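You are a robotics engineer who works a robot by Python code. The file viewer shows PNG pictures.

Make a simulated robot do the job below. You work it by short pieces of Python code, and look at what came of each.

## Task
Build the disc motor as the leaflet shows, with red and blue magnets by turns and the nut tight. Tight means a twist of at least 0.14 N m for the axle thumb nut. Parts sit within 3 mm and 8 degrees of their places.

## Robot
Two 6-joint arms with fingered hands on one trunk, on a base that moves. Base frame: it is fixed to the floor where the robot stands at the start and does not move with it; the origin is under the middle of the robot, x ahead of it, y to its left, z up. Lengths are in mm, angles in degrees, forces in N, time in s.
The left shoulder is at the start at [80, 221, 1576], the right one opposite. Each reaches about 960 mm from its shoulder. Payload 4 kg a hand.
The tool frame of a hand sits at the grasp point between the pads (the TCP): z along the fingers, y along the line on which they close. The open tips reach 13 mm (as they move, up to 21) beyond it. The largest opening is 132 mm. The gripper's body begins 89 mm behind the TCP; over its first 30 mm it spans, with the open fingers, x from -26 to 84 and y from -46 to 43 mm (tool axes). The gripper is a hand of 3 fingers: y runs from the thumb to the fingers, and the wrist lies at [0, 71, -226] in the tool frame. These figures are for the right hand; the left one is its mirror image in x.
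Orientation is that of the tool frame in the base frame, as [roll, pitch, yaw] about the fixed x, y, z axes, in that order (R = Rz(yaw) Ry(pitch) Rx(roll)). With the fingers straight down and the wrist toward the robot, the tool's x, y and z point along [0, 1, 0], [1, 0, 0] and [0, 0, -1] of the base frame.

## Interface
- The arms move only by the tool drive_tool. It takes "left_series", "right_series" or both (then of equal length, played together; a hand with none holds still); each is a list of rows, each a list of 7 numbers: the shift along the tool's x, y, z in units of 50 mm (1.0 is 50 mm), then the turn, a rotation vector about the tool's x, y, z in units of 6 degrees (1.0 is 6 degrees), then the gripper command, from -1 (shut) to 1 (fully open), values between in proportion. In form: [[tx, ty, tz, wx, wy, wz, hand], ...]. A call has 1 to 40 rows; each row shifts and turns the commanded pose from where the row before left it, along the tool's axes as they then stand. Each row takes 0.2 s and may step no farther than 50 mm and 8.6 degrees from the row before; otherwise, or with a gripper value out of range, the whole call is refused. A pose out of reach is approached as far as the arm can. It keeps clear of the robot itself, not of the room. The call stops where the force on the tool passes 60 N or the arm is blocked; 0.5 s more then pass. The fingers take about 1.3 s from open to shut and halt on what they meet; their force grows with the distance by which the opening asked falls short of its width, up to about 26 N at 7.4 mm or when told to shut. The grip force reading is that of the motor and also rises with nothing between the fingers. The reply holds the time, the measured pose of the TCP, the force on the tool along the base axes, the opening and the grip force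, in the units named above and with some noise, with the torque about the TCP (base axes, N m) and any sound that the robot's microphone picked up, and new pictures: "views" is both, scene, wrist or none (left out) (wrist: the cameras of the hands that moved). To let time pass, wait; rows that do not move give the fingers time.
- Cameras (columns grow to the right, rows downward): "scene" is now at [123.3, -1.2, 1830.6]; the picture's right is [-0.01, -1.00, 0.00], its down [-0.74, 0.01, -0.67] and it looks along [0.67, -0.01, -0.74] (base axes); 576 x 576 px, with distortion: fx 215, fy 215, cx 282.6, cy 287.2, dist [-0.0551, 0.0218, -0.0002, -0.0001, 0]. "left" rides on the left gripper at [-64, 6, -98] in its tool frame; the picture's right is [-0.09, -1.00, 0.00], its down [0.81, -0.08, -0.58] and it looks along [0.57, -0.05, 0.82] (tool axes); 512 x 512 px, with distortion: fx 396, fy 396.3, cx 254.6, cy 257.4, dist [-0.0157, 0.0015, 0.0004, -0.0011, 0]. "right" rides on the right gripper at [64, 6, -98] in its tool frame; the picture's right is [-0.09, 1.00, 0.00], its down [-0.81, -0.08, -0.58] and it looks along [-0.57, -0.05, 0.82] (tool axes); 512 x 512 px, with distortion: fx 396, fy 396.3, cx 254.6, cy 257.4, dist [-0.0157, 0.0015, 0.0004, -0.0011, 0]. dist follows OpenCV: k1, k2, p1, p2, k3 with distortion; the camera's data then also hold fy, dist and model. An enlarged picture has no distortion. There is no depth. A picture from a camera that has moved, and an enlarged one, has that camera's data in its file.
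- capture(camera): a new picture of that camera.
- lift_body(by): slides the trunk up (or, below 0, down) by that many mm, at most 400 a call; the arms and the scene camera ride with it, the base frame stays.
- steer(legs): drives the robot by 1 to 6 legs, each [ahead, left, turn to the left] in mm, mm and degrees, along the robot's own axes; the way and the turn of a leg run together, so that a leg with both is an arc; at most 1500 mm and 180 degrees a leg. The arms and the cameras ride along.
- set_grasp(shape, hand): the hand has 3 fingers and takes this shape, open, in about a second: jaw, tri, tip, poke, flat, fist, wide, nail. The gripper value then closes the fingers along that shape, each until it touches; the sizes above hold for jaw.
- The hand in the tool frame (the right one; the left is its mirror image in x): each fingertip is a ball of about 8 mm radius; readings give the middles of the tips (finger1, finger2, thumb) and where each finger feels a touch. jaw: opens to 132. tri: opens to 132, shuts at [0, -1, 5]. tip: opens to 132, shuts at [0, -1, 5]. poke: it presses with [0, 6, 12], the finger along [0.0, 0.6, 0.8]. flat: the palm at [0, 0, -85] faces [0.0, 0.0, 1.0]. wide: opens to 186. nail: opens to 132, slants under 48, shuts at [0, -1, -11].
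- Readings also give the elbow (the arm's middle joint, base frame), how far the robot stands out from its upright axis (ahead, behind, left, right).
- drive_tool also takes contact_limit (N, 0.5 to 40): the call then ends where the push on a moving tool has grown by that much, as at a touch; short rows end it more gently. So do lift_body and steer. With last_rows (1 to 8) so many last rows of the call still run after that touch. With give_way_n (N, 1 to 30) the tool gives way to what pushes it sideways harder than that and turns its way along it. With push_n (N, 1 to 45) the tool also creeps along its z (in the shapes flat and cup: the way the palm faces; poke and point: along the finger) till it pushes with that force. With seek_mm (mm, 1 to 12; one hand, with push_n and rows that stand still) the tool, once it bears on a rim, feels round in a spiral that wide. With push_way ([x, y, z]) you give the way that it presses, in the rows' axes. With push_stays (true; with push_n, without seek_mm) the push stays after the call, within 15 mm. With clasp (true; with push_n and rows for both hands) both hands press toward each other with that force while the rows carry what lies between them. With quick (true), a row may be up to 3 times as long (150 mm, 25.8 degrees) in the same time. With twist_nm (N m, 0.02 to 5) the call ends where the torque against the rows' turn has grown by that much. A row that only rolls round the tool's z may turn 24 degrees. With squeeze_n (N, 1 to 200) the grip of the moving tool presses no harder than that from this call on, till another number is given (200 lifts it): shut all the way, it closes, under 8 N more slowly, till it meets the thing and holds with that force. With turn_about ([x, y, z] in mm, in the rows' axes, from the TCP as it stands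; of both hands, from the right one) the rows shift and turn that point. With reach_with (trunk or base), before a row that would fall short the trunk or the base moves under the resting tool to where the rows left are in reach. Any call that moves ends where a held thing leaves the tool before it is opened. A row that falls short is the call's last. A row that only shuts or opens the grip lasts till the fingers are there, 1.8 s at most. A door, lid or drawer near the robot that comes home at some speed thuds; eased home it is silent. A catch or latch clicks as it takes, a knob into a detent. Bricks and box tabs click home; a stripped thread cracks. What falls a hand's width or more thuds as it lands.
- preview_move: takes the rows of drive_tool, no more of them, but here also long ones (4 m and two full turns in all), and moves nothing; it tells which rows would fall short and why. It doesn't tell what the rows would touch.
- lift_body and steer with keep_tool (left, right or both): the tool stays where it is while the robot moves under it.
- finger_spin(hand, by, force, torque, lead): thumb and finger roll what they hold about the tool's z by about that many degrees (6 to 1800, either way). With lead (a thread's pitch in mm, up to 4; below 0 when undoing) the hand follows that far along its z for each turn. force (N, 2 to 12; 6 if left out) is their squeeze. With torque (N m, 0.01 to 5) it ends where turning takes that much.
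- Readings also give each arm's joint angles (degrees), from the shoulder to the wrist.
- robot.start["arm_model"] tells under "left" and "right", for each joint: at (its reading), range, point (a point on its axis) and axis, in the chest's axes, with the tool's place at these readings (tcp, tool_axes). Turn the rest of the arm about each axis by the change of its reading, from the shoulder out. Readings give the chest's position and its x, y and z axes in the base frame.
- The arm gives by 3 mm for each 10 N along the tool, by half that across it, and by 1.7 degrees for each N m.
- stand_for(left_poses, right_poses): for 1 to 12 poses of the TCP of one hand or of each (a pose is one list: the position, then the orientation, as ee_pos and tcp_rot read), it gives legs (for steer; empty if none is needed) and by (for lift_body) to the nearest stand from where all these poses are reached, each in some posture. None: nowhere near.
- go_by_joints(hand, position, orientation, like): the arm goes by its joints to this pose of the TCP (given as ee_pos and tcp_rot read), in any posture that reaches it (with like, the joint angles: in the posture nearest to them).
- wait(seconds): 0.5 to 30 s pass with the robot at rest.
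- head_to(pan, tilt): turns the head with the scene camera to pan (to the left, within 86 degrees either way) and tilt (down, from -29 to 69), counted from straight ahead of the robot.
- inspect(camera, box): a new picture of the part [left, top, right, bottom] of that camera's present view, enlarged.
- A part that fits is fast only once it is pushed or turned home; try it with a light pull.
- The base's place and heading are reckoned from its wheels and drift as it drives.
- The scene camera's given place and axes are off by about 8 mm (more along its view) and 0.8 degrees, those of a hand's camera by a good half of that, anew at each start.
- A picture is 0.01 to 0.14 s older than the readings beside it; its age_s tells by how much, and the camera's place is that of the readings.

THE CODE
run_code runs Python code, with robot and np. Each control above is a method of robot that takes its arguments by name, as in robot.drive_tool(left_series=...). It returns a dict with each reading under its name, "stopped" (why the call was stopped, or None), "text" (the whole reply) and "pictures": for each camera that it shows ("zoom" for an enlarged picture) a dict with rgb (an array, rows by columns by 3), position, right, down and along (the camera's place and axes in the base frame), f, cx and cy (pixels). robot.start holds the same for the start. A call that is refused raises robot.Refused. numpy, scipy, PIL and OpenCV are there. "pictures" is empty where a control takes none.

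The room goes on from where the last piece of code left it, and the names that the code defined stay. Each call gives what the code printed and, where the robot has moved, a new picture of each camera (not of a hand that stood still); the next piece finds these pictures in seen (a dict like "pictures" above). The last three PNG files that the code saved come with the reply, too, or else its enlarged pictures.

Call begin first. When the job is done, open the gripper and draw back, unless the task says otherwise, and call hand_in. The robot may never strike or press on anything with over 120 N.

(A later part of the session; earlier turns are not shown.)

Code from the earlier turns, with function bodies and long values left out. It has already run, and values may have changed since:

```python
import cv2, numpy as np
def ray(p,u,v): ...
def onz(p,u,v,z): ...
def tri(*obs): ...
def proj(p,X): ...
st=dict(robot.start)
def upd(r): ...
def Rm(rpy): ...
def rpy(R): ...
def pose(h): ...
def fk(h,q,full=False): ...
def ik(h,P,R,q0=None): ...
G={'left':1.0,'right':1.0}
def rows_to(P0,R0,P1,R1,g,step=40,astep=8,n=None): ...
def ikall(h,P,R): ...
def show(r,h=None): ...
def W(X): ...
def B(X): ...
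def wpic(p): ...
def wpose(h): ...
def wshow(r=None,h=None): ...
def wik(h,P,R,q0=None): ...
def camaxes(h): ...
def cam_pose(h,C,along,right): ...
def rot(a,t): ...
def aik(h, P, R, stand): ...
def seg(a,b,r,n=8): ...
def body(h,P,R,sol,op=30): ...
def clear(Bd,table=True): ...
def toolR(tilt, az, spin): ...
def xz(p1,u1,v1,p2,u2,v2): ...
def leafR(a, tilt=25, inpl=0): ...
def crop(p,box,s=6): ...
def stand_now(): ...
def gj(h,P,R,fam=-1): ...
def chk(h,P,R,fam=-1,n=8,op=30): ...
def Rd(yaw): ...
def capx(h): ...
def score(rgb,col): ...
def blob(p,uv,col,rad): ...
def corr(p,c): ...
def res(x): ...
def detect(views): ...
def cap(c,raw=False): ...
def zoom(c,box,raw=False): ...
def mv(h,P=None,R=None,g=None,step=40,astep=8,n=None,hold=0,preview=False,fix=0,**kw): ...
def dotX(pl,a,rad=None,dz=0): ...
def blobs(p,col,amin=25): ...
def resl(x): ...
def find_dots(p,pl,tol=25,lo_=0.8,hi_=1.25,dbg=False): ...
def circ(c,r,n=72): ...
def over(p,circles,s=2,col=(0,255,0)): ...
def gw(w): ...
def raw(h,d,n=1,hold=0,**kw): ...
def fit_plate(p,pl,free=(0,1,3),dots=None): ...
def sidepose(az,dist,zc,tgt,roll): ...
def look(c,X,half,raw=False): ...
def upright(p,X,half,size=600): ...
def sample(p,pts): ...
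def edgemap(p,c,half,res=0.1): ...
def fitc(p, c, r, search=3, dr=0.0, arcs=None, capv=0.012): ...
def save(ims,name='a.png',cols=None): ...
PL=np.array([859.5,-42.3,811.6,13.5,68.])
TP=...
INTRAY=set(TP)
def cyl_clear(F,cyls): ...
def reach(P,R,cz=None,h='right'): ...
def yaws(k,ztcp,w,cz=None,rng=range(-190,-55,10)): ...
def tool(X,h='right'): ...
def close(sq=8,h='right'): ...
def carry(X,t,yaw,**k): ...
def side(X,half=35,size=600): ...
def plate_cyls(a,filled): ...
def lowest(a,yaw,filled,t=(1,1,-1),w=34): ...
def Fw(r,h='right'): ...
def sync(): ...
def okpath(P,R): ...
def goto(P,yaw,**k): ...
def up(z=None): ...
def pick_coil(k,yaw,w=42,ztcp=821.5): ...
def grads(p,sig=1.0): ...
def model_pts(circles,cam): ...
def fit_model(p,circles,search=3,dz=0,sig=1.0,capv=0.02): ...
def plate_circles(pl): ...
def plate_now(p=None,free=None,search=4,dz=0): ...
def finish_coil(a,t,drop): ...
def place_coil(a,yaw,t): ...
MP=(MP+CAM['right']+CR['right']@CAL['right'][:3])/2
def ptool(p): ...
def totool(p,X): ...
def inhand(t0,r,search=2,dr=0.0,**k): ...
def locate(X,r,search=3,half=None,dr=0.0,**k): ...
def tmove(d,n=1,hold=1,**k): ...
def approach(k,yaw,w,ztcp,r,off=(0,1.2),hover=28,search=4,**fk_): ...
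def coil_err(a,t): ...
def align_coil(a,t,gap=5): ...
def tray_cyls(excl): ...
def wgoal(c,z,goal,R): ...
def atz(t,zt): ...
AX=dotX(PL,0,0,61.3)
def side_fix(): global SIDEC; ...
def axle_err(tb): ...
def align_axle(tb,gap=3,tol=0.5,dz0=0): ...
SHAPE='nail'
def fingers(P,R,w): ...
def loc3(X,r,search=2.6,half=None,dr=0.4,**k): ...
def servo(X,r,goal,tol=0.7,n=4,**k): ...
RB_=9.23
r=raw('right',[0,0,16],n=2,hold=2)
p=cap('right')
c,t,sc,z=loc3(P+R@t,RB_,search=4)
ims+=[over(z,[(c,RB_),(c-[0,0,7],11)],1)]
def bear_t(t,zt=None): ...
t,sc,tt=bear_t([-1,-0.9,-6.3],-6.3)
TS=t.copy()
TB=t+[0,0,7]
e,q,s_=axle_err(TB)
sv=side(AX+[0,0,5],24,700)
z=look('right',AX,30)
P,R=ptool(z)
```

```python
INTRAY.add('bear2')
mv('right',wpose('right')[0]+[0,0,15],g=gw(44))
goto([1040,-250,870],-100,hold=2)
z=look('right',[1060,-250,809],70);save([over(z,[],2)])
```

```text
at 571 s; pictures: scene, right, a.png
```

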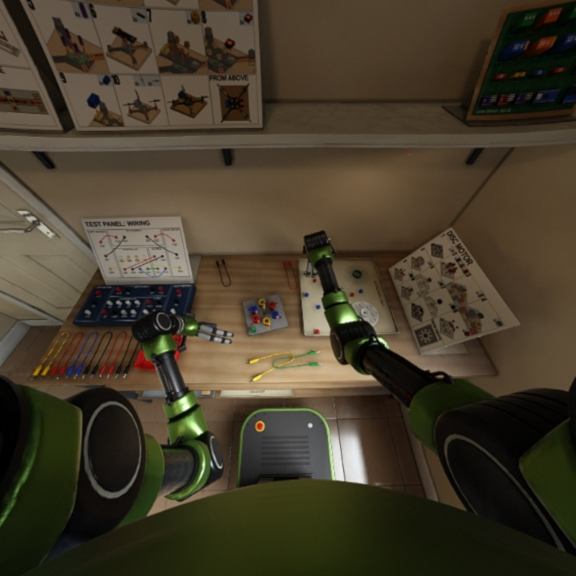

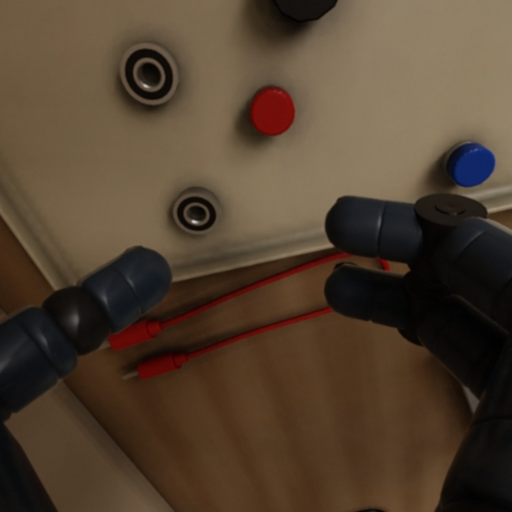

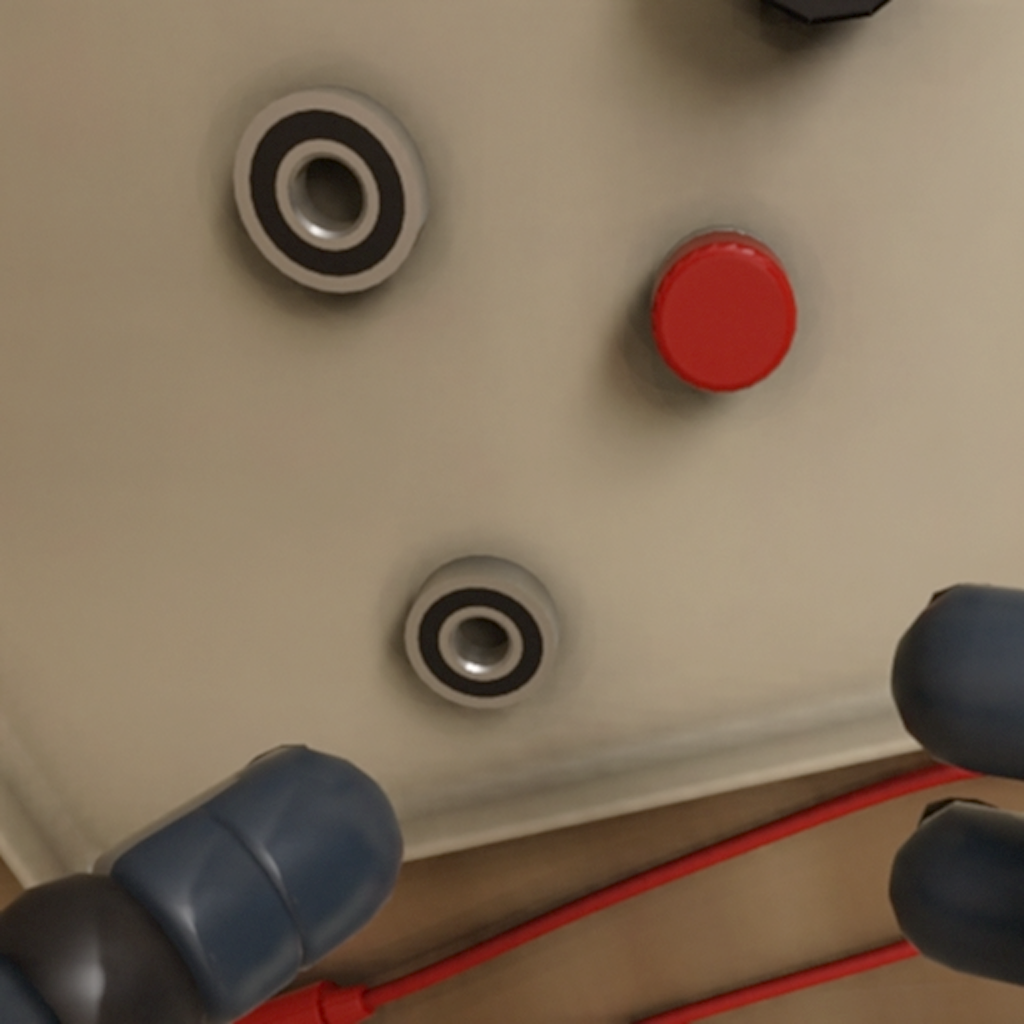

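```python
c,t,sc,z=loc3(onz(z,481/2,642/2,809),RB_,search=3);print(c,sc);TP['bear2']=c.tolist()
print(yaws('bear2',800.5,30,rng=range(-100,-75,3)))
R=Rd(-88);print(reach(c+[0,0,-7],R))
mv('right',c+[0,0,18],R,g=gw(30),hold=2)
c,t,z=servo(c,RB_,[0,0,-2])
r=tmove([0,0,7],n=6,hold=0,contact_limit=2.5);print(r['stopped'])
r=tmove([0,0,0],n=6,hold=0,push_n=10);wshow(r,'right');print(r['right_fingertips'],r.get('right_touch'))
c,t,sc,z=loc3(c,RB_);print(t)
```

```text
[1071.1 -232.4  809.4] 0.9999999997252959
[(-100, 0.3, 'rim0_0.67', 37), (-97, 2.7, 'rim0_0.67', 38), (-94, 5.2, 'rim0_0.67', 38), (-91, 7.7, 'rim0_0.67', 39), (-88, 5.4, 'r1', 39)]
[ -10.3   41.9    0.    40.4   -7.5  -43.  -168.4]
  t [-1.  -0.6 17.8] 1.0
  t [ 0.2 -0.4 -2.3] 1.0
stopped in row 6 (right hand): the force on the tool changed by as much as was asked; the commanded pose now lies on the row's line, as far along as the tool got
stopped=None t=577.2
 right P [1073.5 -232.   802. ] rpy [-179.5    0.   -87.9] F [-0.6 -0.   9.9] M [-0.0, -0.19, 0.01] w 29.5 gf 0.1 q [-10, 41, 0, 42, -7, -43, -169]
[[11.8, 23.1, -10.7], [-11.9, 23.2, -11.0], [0.5, -22.5, -13.0]] [None, None, [1.4, -21.6, -1.8]]
[-0.2  2.2 -7. ]
at 577 s; pictures: scene, right, 931_zoom.png, 934_zoom.png, 938_zoom.png
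```

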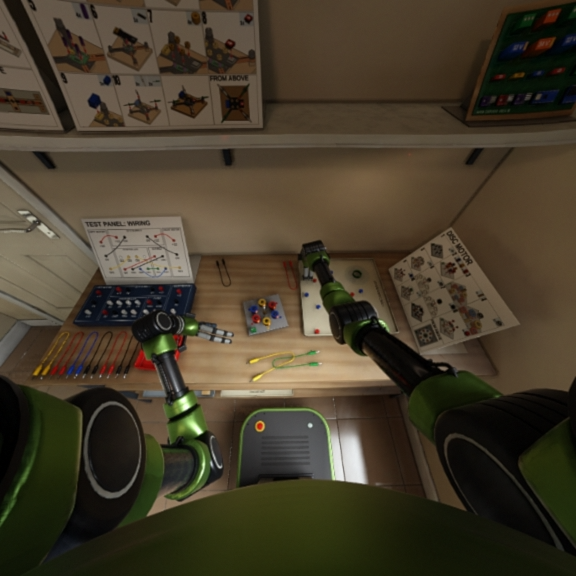

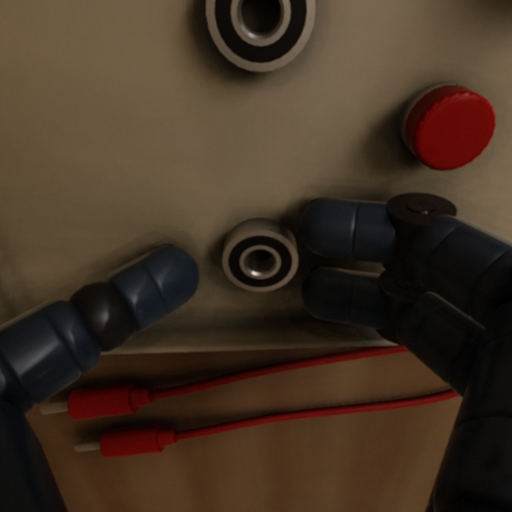

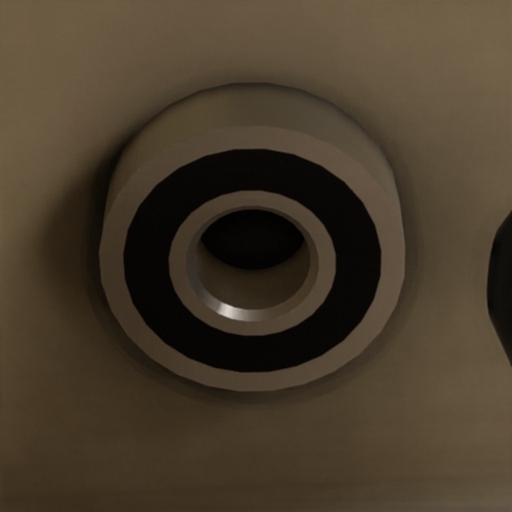

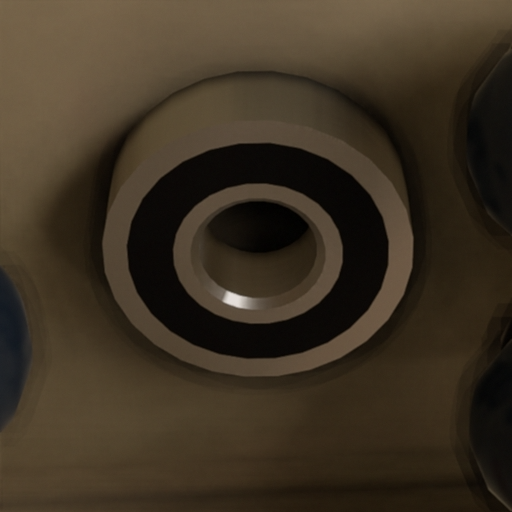

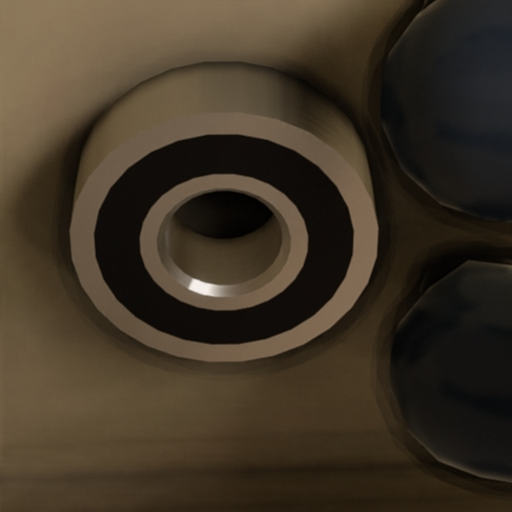

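```python
tmove([0,0,-4],n=2,hold=3)
c,t,z=servo(c,RB_,[0,0,-4.5])
r=tmove([0,0,4],n=5,hold=0,contact_limit=2);print(r['stopped'])
G['right']=-1
r=tmove([0,0,0],n=1,hold=5,squeeze_n=2.5,push_n=1.5);wshow(r,'right');print(r['right_fingertips'],r.get('right_touch'))
r=raw('right',[0,0,4],n=2,hold=1)
def watch(n=6):
    for i in range(n):
        r=upd(robot.wait(seconds=1));p=cap('right');P,R=ptool(p);X=P+R@[-0.5,0,-6.3];z=look('right',X,16);c,rr,sc=fitc(z,X,6.03,search=3,dr=0.25)
        print(r['clock'],r['right_grip_width'],r['right_finger_force'],atz(totool(z,c),-6.3),round(rr,2),round(sc,2),r.get('right_touch'))
    return z
z=watch(6);save([z['rgb']])
```

```text
t [-0.2  0.3 -6.2] 1.0
stopped in row 4 (right hand): the force on the tool changed by as much as was asked; the commanded pose now lies on the row's line, as far along as the tool got
stopped=None t=582.3
 right P [1072.2 -232.9  803.3] rpy [-179.7    0.2  -87.9] F [-1.1  0.8  1.8] M [0.0, 0.0, 0.05] w 12.6 gf 2.2 q [-10, 41, 0, 44, -7, -44, -169]
[[12.1, 13.5, -10.1], [-12.0, 14.6, -10.0], [-0.5, -16.1, -13.0]] [[6.8, 9.2, -3.8], [-6.9, 10.3, -3.4], [1.0, -9.8, -8.8]]
584.1 10.6 2.5 [ 0.2 -2.4 -6.3] 5.94 0.77 [[7.0, 7.0, -3.3], [-6.8, 9.0, -3.5], [0.3, -11.3, -3.8]]
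585.1 10.2 3.0 [ 0.2 -2.6 -6.3] 5.96 0.77 [[7.3, 6.8, -3.1], [-6.2, 9.3, -4.0], [-0.1, -12.5, -2.9]]
586.1 10.2 2.5 [ 0.2 -2.6 -6.3] 5.96 0.76 [[7.4, 6.7, -3.3], [-7.2, 9.1, -3.0], [0.6, -12.5, -2.8]]
587.1 10.2 2.7 [ 0.2 -2.6 -6.3] 5.93 0.77 [[7.0, 6.8, -3.4], [-6.5, 9.5, -3.1], [0.6, -12.7, -3.2]]
588.1 10.2 2.4 [ 0.2 -2.6 -6.3] 5.94 0.77 [[7.3, 6.8, -3.1], [-7.0, 8.2, -3.4], [0.3, -11.9, -2.4]]
589.1 10.2 3.0 [ 0.2 -2.6 -6.3] 5.94 0.77 [[7.3, 7.7, -2.7], [-6.8, 8.5, -3.0], [0.0, -11.4, -2.6]]
at 589 s; pictures: scene, right, a.png
```

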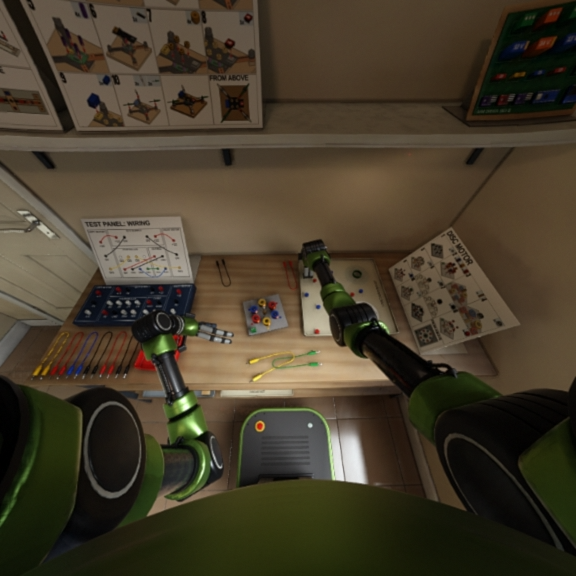

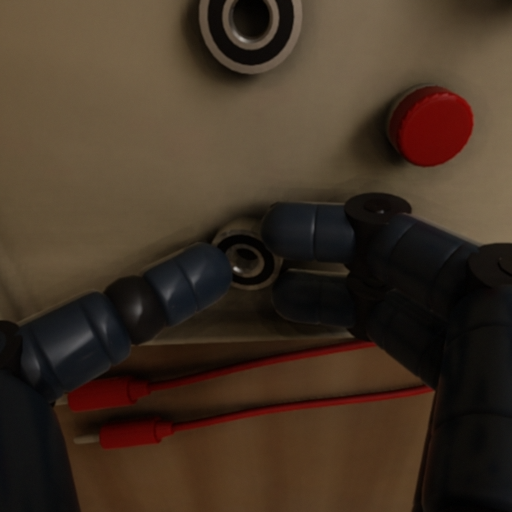

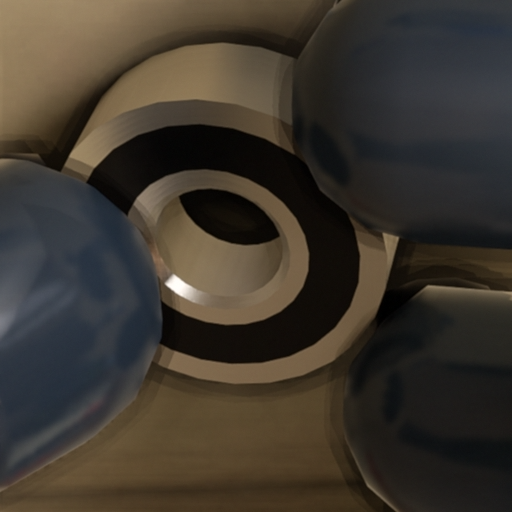

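```python
r=raw('right',[0,0,5],n=3,hold=1)
z=watch(4);print(r['right_fingertips']);save([z['rgb']])
```

```text
591.3 10.1 2.7 [ 0.3 -2.3 -6.3] 5.86 0.8 [[6.5, 7.2, -3.2], [-6.7, 8.2, -2.8], [0.8, -11.1, -3.5]]
592.3 10.1 2.5 [ 0.3 -2.3 -6.3] 5.86 0.81 [[7.0, 6.9, -2.7], [-7.3, 9.1, -4.1], [0.7, -10.9, -3.4]]
593.3 10.1 2.3 [ 0.3 -2.3 -6.3] 5.85 0.81 [[6.5, 7.4, -2.7], [-7.5, 9.3, -2.4], [1.4, -10.8, -2.9]]
594.3 10.1 2.6 [ 0.3 -2.3 -6.3] 5.87 0.81 [[7.3, 6.7, -2.7], [-7.3, 9.4, -3.2], [0.9, -10.9, -3.2]]
[[12.3, 13.0, -11.1], [-11.8, 14.3, -11.3], [0.0, -13.1, -12.2]]
at 594 s; pictures: scene, right, a.png
```

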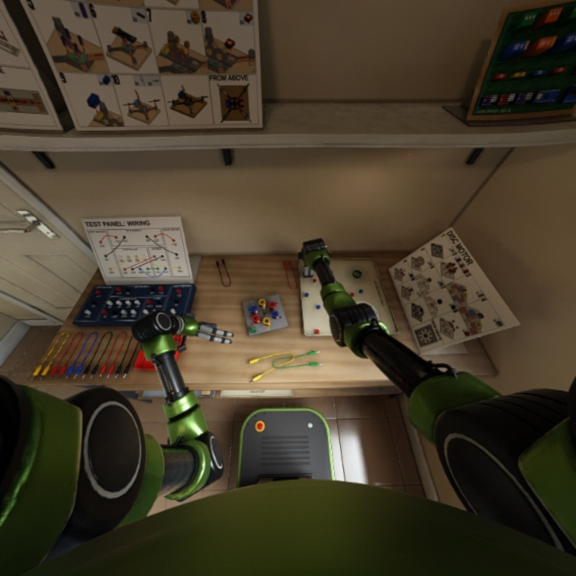

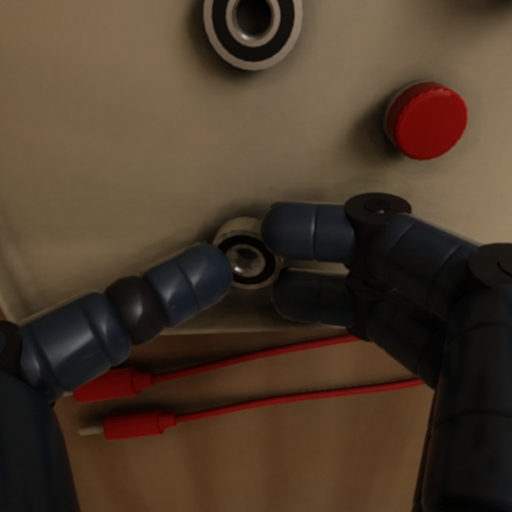

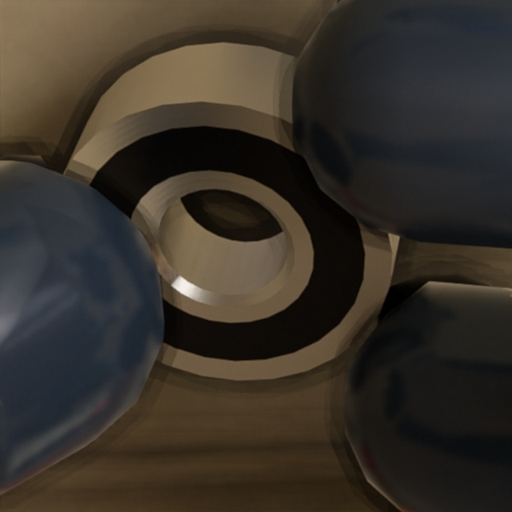

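```python
def held(): return st['right_grip_width']>6 and st['right_finger_force']<20
r=raw('right',[0,0,20],n=5,hold=1);print(r['right_grip_width'])
r=mv('right',[1000,-345,832],Rd(-118),step=10,astep=3,hold=2);print(r['right_grip_width'],r.get('right_touch'))
za=look('right',[978,-393,808],22)
r=mv('right',[985,-378,832],Rd(-118),step=10,hold=2);print(r['right_grip_width'])
zb=look('right',[978,-393,808],22)
sv=side([960,-394,810],45,512)
save([za['rgb'],zb['rgb'],sv['rgb']])
```

```text
9.3
10.0 [[7.4, 6.5, -2.4], [-6.6, 8.5, -2.9], [1.3, -11.6, -2.9]]
9.9
at 601 s; pictures: scene, right, a.png
```

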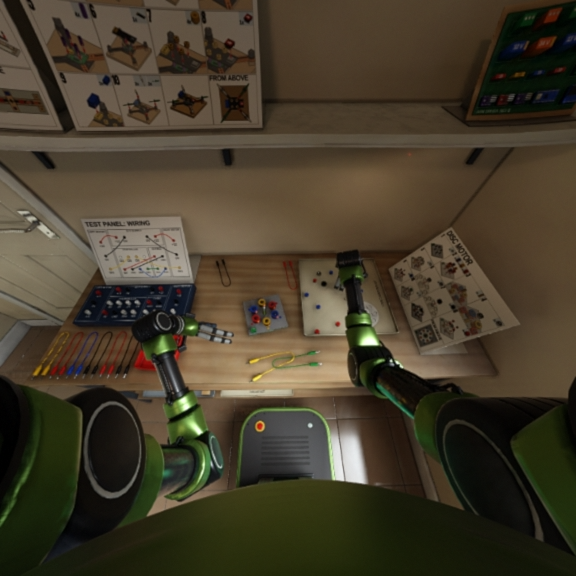

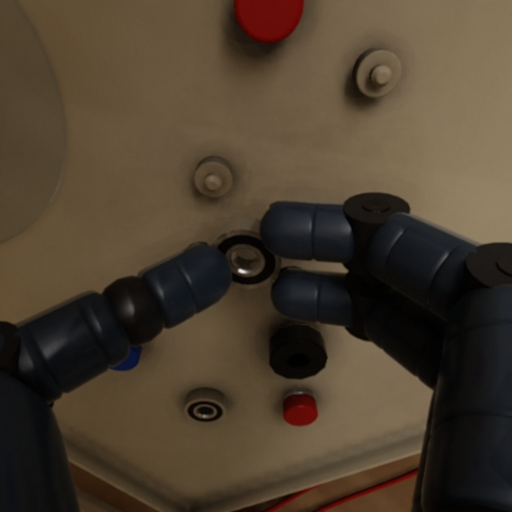

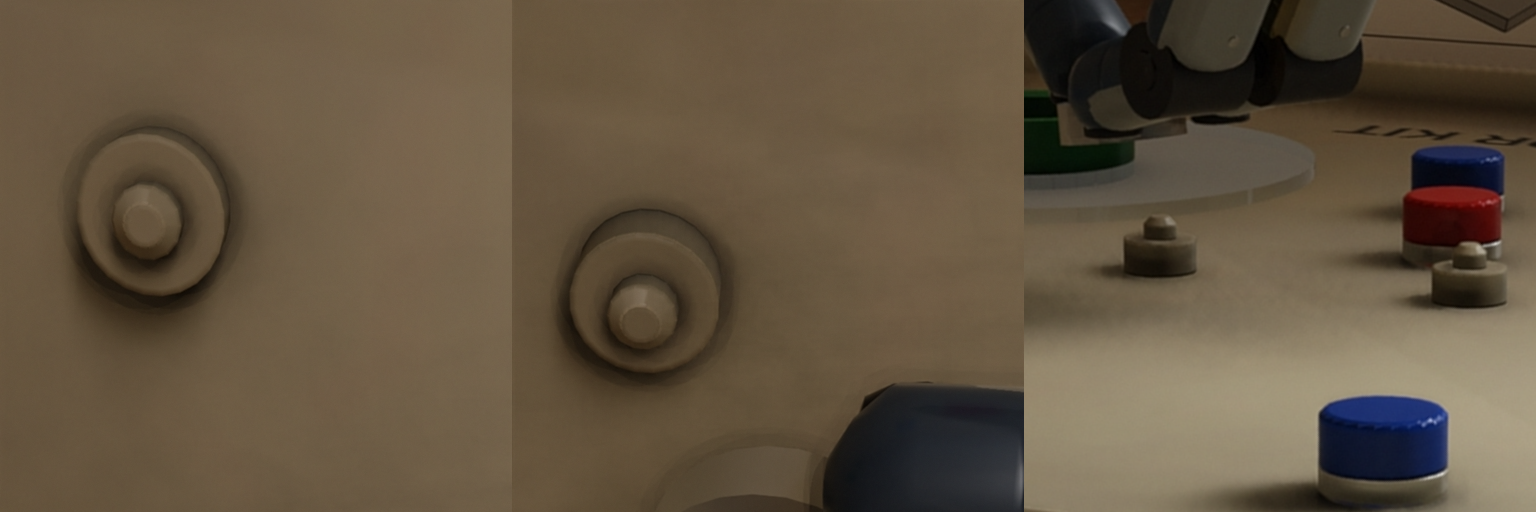

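```python
c1,r1_,s1=fitc(za,onz(za,153,214,808),6.5,search=1,dr=0.6);c2,r2_,s2=fitc(zb,onz(zb,645-512,302,808),6.5,search=1,dr=0.6);print(c1,r1_,s1,c2,r2_,s2)
PEG=(c1+c2)/2;RPEG=(r1_+r2_)/2
TBb=np.array([-0.6,-0.7,1.8])
R=Rd(-118)@Rm([10,0,0]);print('thumb dir z',(R@[0,-1,0])[2])
r=mv('right',PEG+[0,0,22]-R@TBb,R,step=5,astep=2,hold=3);print(r['right_grip_width'])
z=look('right',PEG+[0,0,8],26);c,rr,sc=fitc(z,PEG,RPEG,search=3);P,R_=ptool(z);print(c,sc,P+R_@TBb-c)
sv=side(PEG+[0,0,12],30,700)
save([over(z,[(c,rr),(P+R_@TBb,11)],1),sv['rgb']])
```

```text
[ 987.7 -395.6  808. ] 6.358668315654691 0.9881611806293218 [ 989.4 -395.7  808. ] 6.496543419683924 0.973083935708997
thumb dir z 0.17364817766693022
9.1
[ 987.3 -395.6  808. ] 0.4858008288613422 [ 2.4  1.2 21.1]
at 602 s; pictures: scene, right, a.png
```

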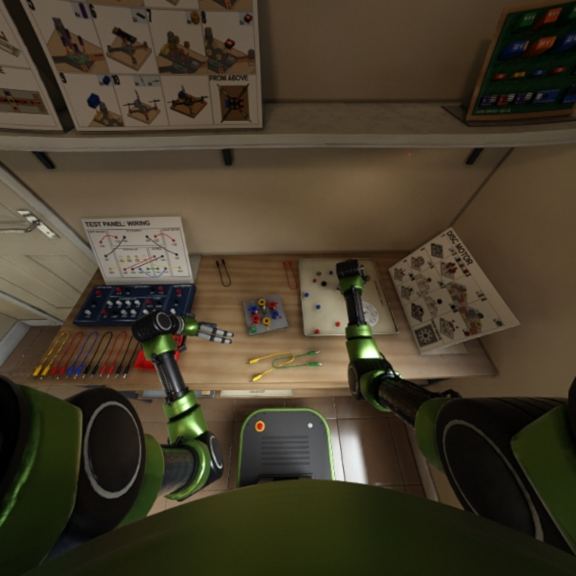

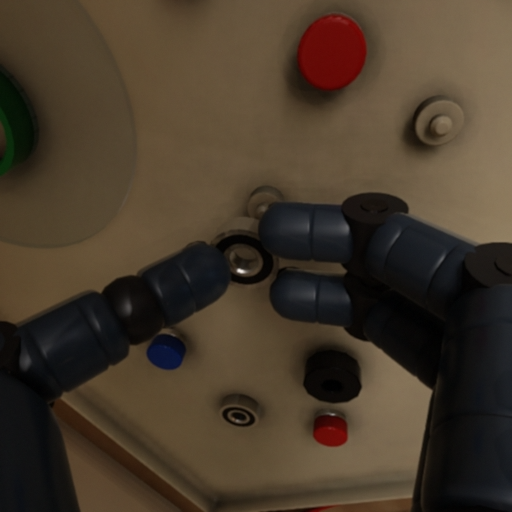

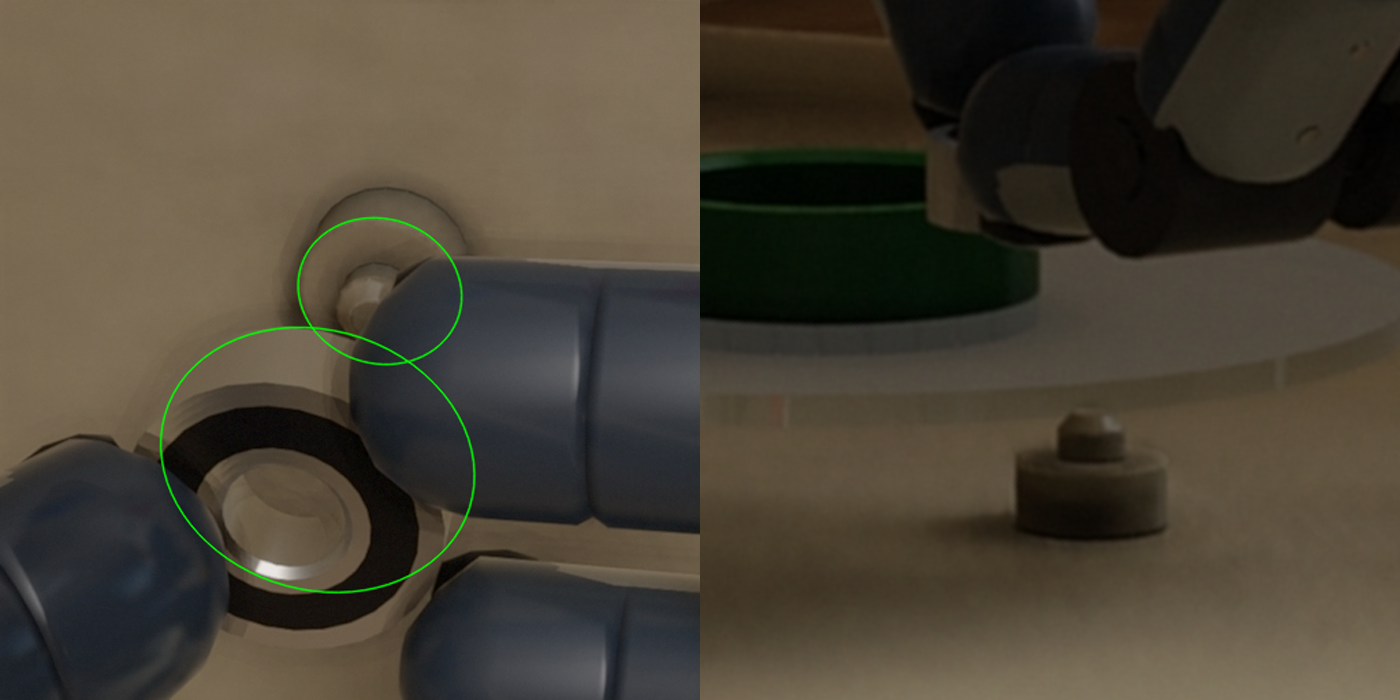

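```python
r=raw('right',[-2.6,-1.2,-13.5],n=5,hold=3);print(r['right_grip_width'])
z=look('right',PEG+[0,0,8],26);P,R_=ptool(z);print(P+R_@TBb-PEG)
sv=side(PEG+[0,0,12],30,700)
save([over(z,[(PEG,RPEG),(PEG-[0,0,6],RPEG),(P+R_@TBb,11)],1),sv['rgb']])
```

```text
9.1
[-0.8 -0.5  8.5]
at 604 s; pictures: scene, right, a.png
```

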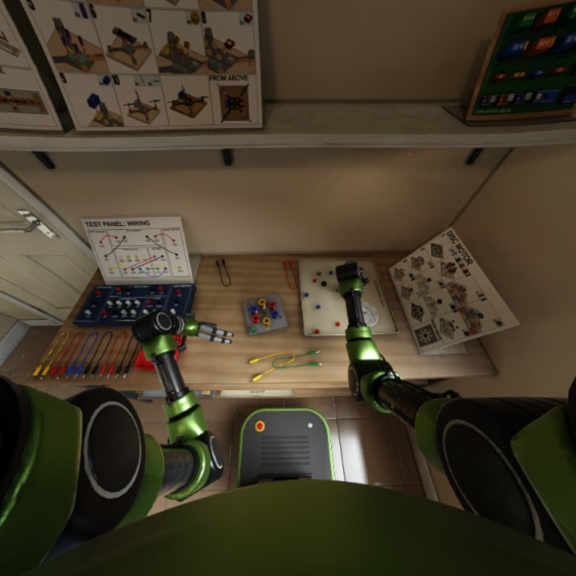

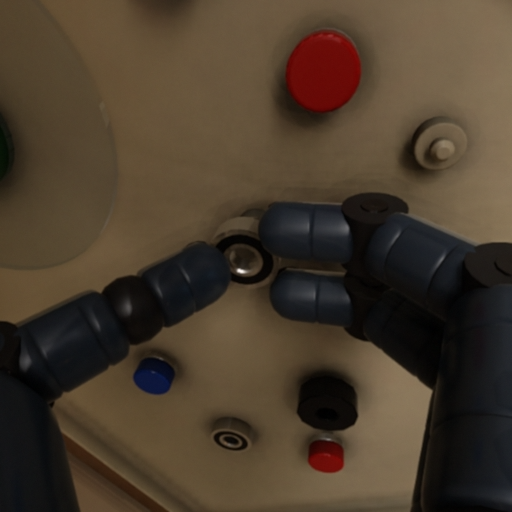

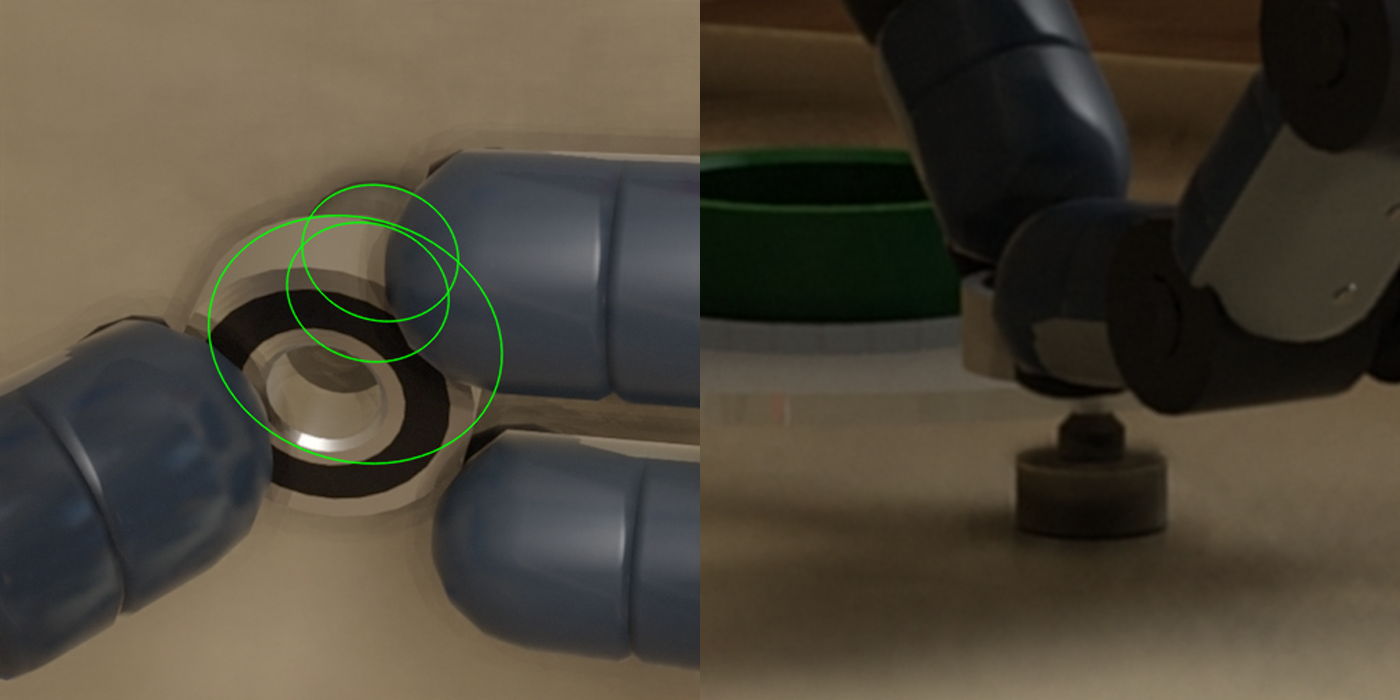

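```python
r=raw('right',[-0.2,0.2,-8],n=8,hold=1,contact_limit=2);print(r['stopped'],r['right_grip_width'],r['right_ft_force'])
s1=side(PEG+[0,0,8],30,512)['rgb']
mv('right',g=gw(30),n=1,hold=4)
raw('right',[0,0,20],n=4,hold=1)
s2=side(PEG+[0,0,8],30,512)['rgb']
c,t,sc,z=loc3(PEG+[0,0,7],RB_);print(c,sc)
save([s1,s2,over(z,[(c,RB_),(c-[0,0,7],11)],1)])
```

```text
None 9.1 [0.2, -0.1, 0.9]
[ 988.7 -395.   814.4] 0.9999999995948705
at 610 s; pictures: scene, right, a.png
```

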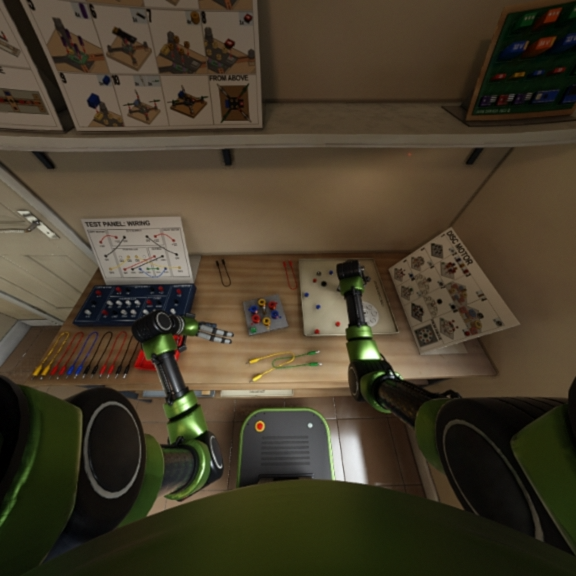

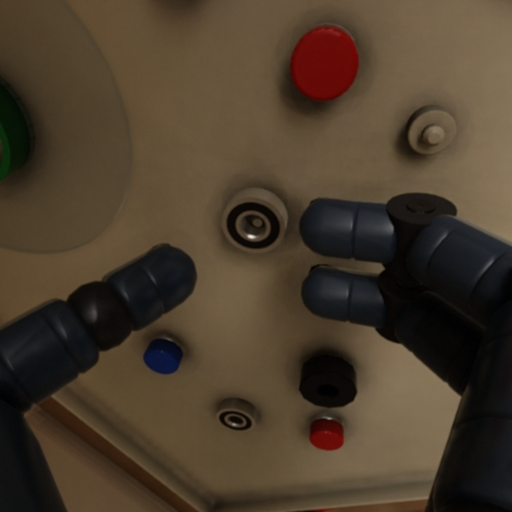

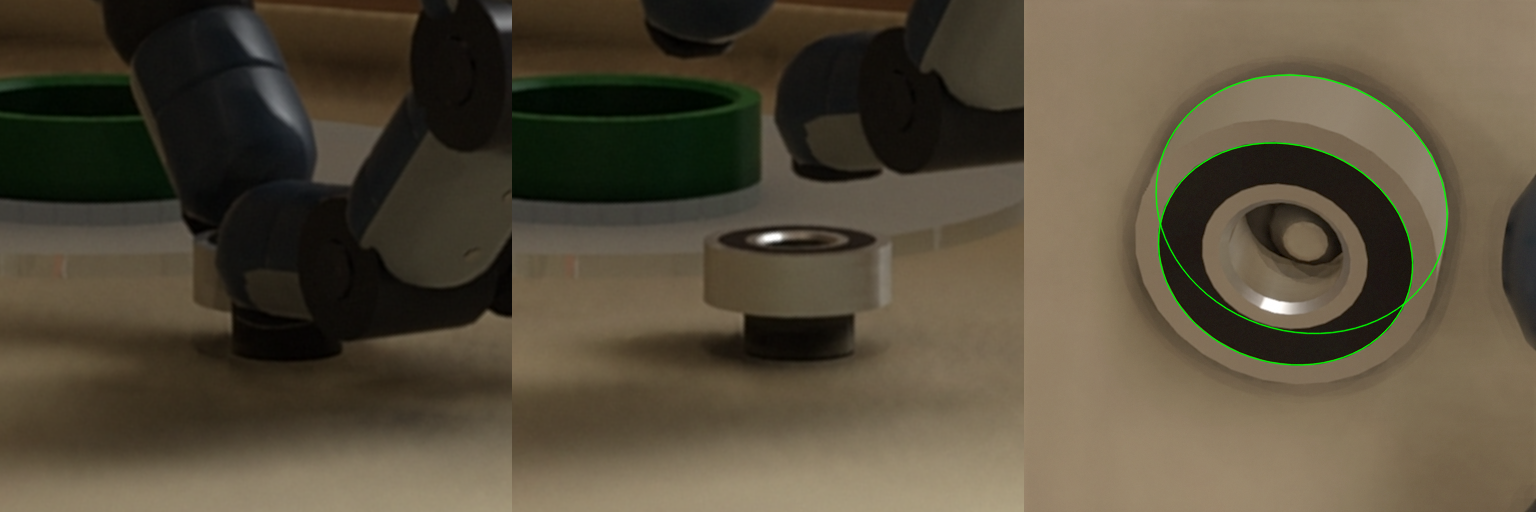

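```python
def shape(s):
    global SHAPE
    r=upd(robot.set_grasp(shape=s,hand='right'));G['right']=1;SHAPE=s;return r
def grab_low(X,r,yaw,w,tz,sq,off=(0,1.5),**k):
    # tz: tool z of the measured top when the nails stand on the floor (jaw)
    R=Rd(yaw);X=np.array(X,float)
    mv('right',X-R@[off[0],off[1],tz+22],R,g=gw(w),hold=3)
    c,t,z=servo(X,r,[off[0],off[1],tz+3.5],**k)
    r_=tmove([0,0,6],n=6,hold=0,contact_limit=2.2);print('floor',bool(r_['stopped']))
    tmove([0,0,-0.7],hold=2)
    c,t,sc,z=loc3(c,r,**k);print('  at floor',t)
    if np.hypot(t[0]-off[0],t[1]-off[1])>1.0:
        tmove([t[0]-off[0],t[1]-off[1],-0.2],hold=3);c,t,sc,z=loc3(c,r,**k);print('  adj',t)
    close(sq);r_=raw('right',[0,0,8],n=3,hold=2)
    return t
mv('right',[988,-390,860],Rd(-125));shape('jaw')
t=grab_low(c,RB_,-125,32,2.5,6)
def watch(t,r,n=3,dr=0.25):
    for i in range(n):
        r_=upd(robot.wait(seconds=1));p=cap('right');P,R=ptool(p);X=P+R@t;z=look('right',X,r+10);c,rr,sc=fitc(z,X,r,search=3,dr=dr);tt=atz(totool(z,c),t[2])
        print(r_['right_grip_width'],r_['right_finger_force'],tt,round(rr,2),round(sc,2),r_.get('right_touch'))
    return tt,c,z
TS,c,z=watch(t,RB_);save([over(z,[(c,RB_),(c-[0,0,7],11)],1)])
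```

```text
t [ 2.4  0.9 23.5] 1.0
  t [0.4 1.2 4.5] 1.0
floor True
  at floor [0.6 1.3 4. ]
closed w 13.0 f 5.5 tips [[12.0, 17.5, 5.9], [-11.8, 15.7, 5.5], [-0.1, -13.5, 4.3]] touch [[8.1, 12.3, 5.7], [-6.7, 12.1, 5.5], [0.7, -7.4, 4.0]] F [ 0.7  0.1 -0.2]
12.8 6.3 [0.3 2.5 4. ] 9.3 1.0 [[8.3, 11.0, 4.6], [-6.9, 12.3, 5.3], [1.3, -7.3, 3.9]]
12.8 6.3 [0.3 2.5 4. ] 9.33 1.0 [[8.0, 12.3, 5.1], [-6.8, 11.6, 5.3], [1.3, -7.4, 3.1]]
12.8 5.9 [0.3 2.5 4. ] 9.31 1.0 [[7.2, 11.3, 4.7], [-7.0, 11.6, 3.9], [1.4, -6.7, 4.6]]
at 623 s; pictures: scene, right, a.png
```

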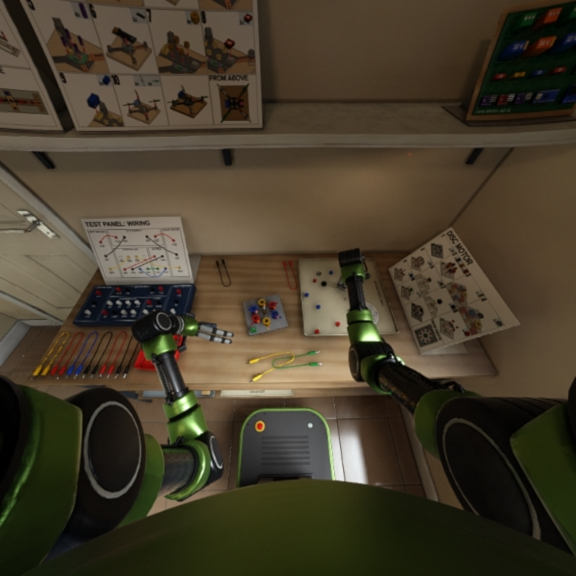

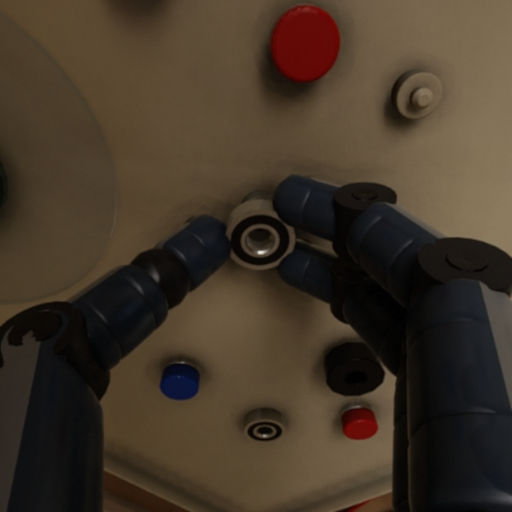

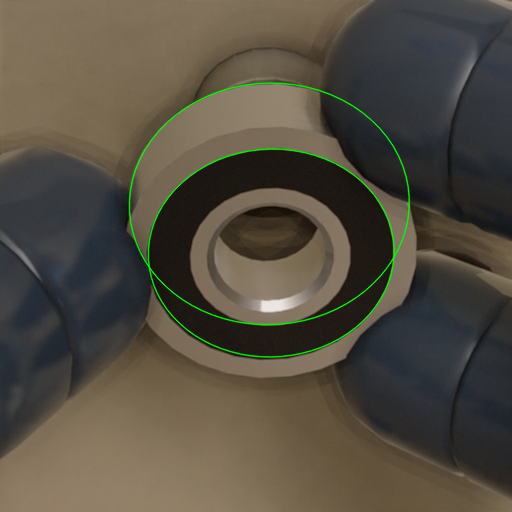

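```python
INTRAY.discard('bear2')
def over_axle(TB,gap=9,rad=11,hi=22):
    R=Rd(-138);goto(AX+[0,0,hi]-R@TB,-138,step=20,astep=5);print('w',st['right_grip_width'])
    mv('right',AX+[0,0,gap]-R@TB,R,step=6,hold=3)
    e,q,s_=axle_err(TB);print(e,q,s_)
    sv=side(AX+[0,0,5],24,700);z=look('right',AX,30);P,R=ptool(z)
    save([over(sv,[(AX,2.9),(AX+e,rad)],1),over(z,[(dotX(q,0,0,61.3),2.9),(dotX(q,0,0,0),7),(P+R@TB,rad)],1)])
raw('right',[0,0,50],n=5);goto([930,-250,895],-130,step=20)
TS=np.array([0.7,2.5,3.4]);TB=TS+[0,0,7];over_axle(TB);print(inhand(TS,RB_,dr=0.2)[:3])
```

```text
w 13.4
[ 0.3 -1.4  9. ] [857.7 -41.1 811.   13.5  68. ] 0.43000000000000005
(array([0.5, 1.8, 3.4]), 9.222756180836633, 0.9889464518696781)
at 632 s; pictures: scene, right, a.png
```

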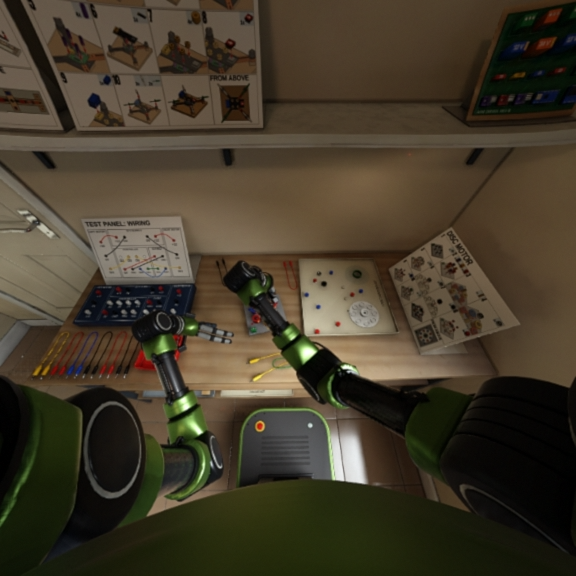

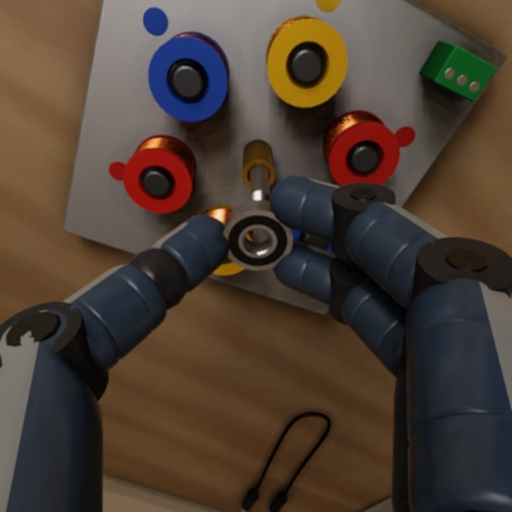

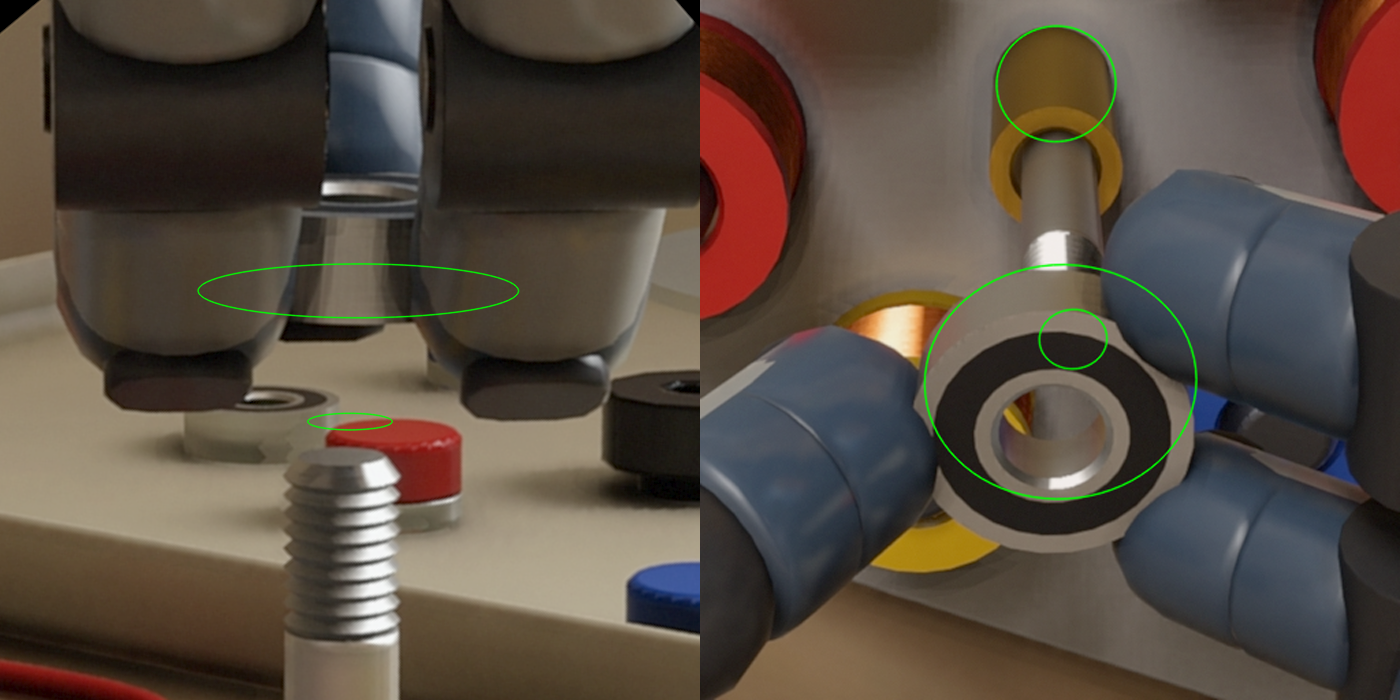

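```python
TS=inhand(TS,RB_)[0];TB=TS+[0,0,7]
e=align_axle(TB,2.5,tol=0.8)
r=raw('right',[0,0,-13],n=10,contact_limit=2.5);print(r['stopped']);r=raw('right',[0,0,0],n=4);print(Fw(r),axle_err(TB)[0],r['right_grip_width'])
save([look('right',AX,24)['rgb'],side(AX+[0,0,-3],24,512)['rgb']])
```

```text
err [ 0.9 -1.9  9.1] 0.43
 err [0.7 0.2 1.9] 0.37
stopped in row 8 (right hand): the force on the tool changed by as much as was asked; the commanded pose now lies on the row's line, as far along as the tool got
[ 0.1 -1.1 -0.3] [ 0.3  0.6 -4.2] 13.3
at 635 s; pictures: scene, right, a.png
```

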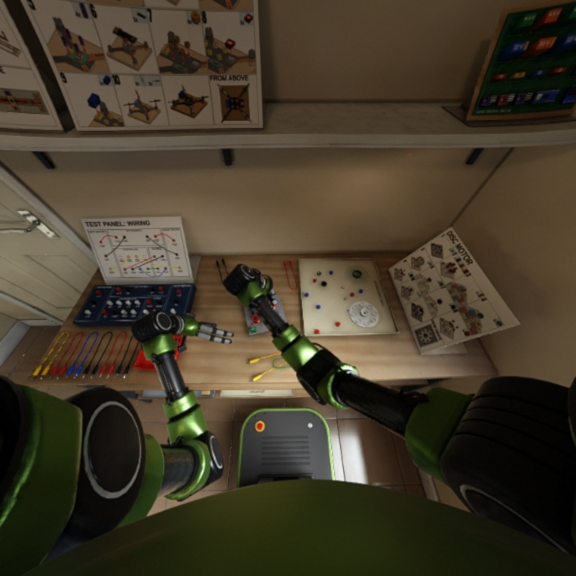

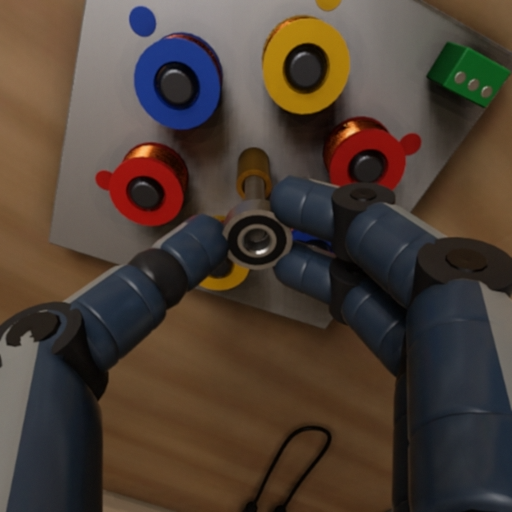

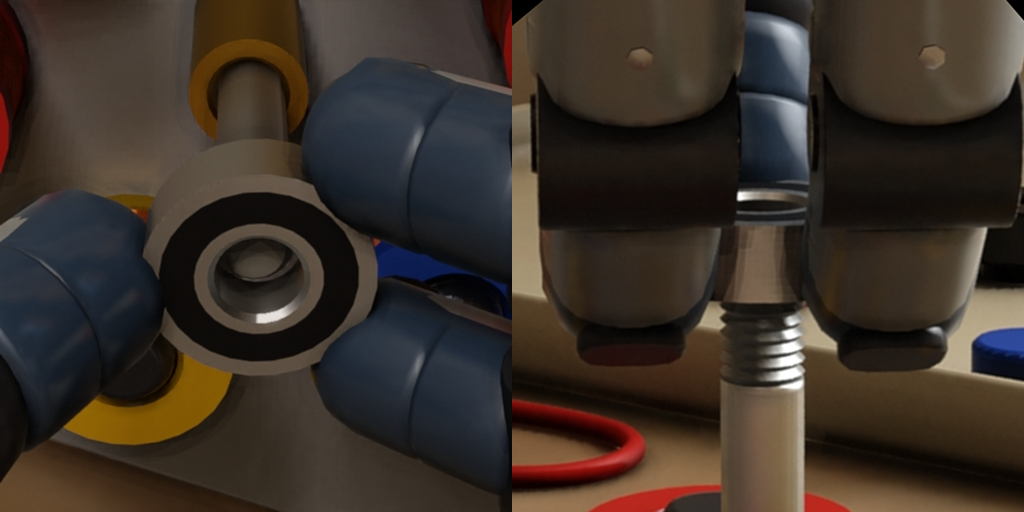

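```python
r=raw('right',[-0.1,-0.4,-10],n=6,contact_limit=4.5);print(r['stopped']);r=raw('right',[0,0,0],n=3);e=axle_err(TB)[0];print(Fw(r),e,r['right_grip_width'])
assert e[2]<-9
r=raw('right',[0,0,-32-e[2]],n=8,contact_limit=4.5);print(r['stopped']);r=raw('right',[0,0,0],n=3);e=axle_err(TB)[0];print(Fw(r),e,r['right_grip_width'])
mv('right',g=gw(30),n=1,hold=4)
raw('right',[0,0,45],n=6);raw('right',[0,0,20],n=2,hold=1)
sv=side(dotX(PL,0,0,35),35,700)
save([over(sv,[(dotX(PL,0,0,25.7),7),(dotX(PL,0,0,32.7),11)],1),look('right',dotX(PL,0,0,35),35)['rgb']])
```

```text
None
[ 2.5 -1.   0.6] [ -0.7   0.3 -13.3] 13.3
None
[ 1.  -1.6  0.3] [ -0.    0.3 -31.9] 12.3
at 645 s; pictures: scene, right, a.png
```

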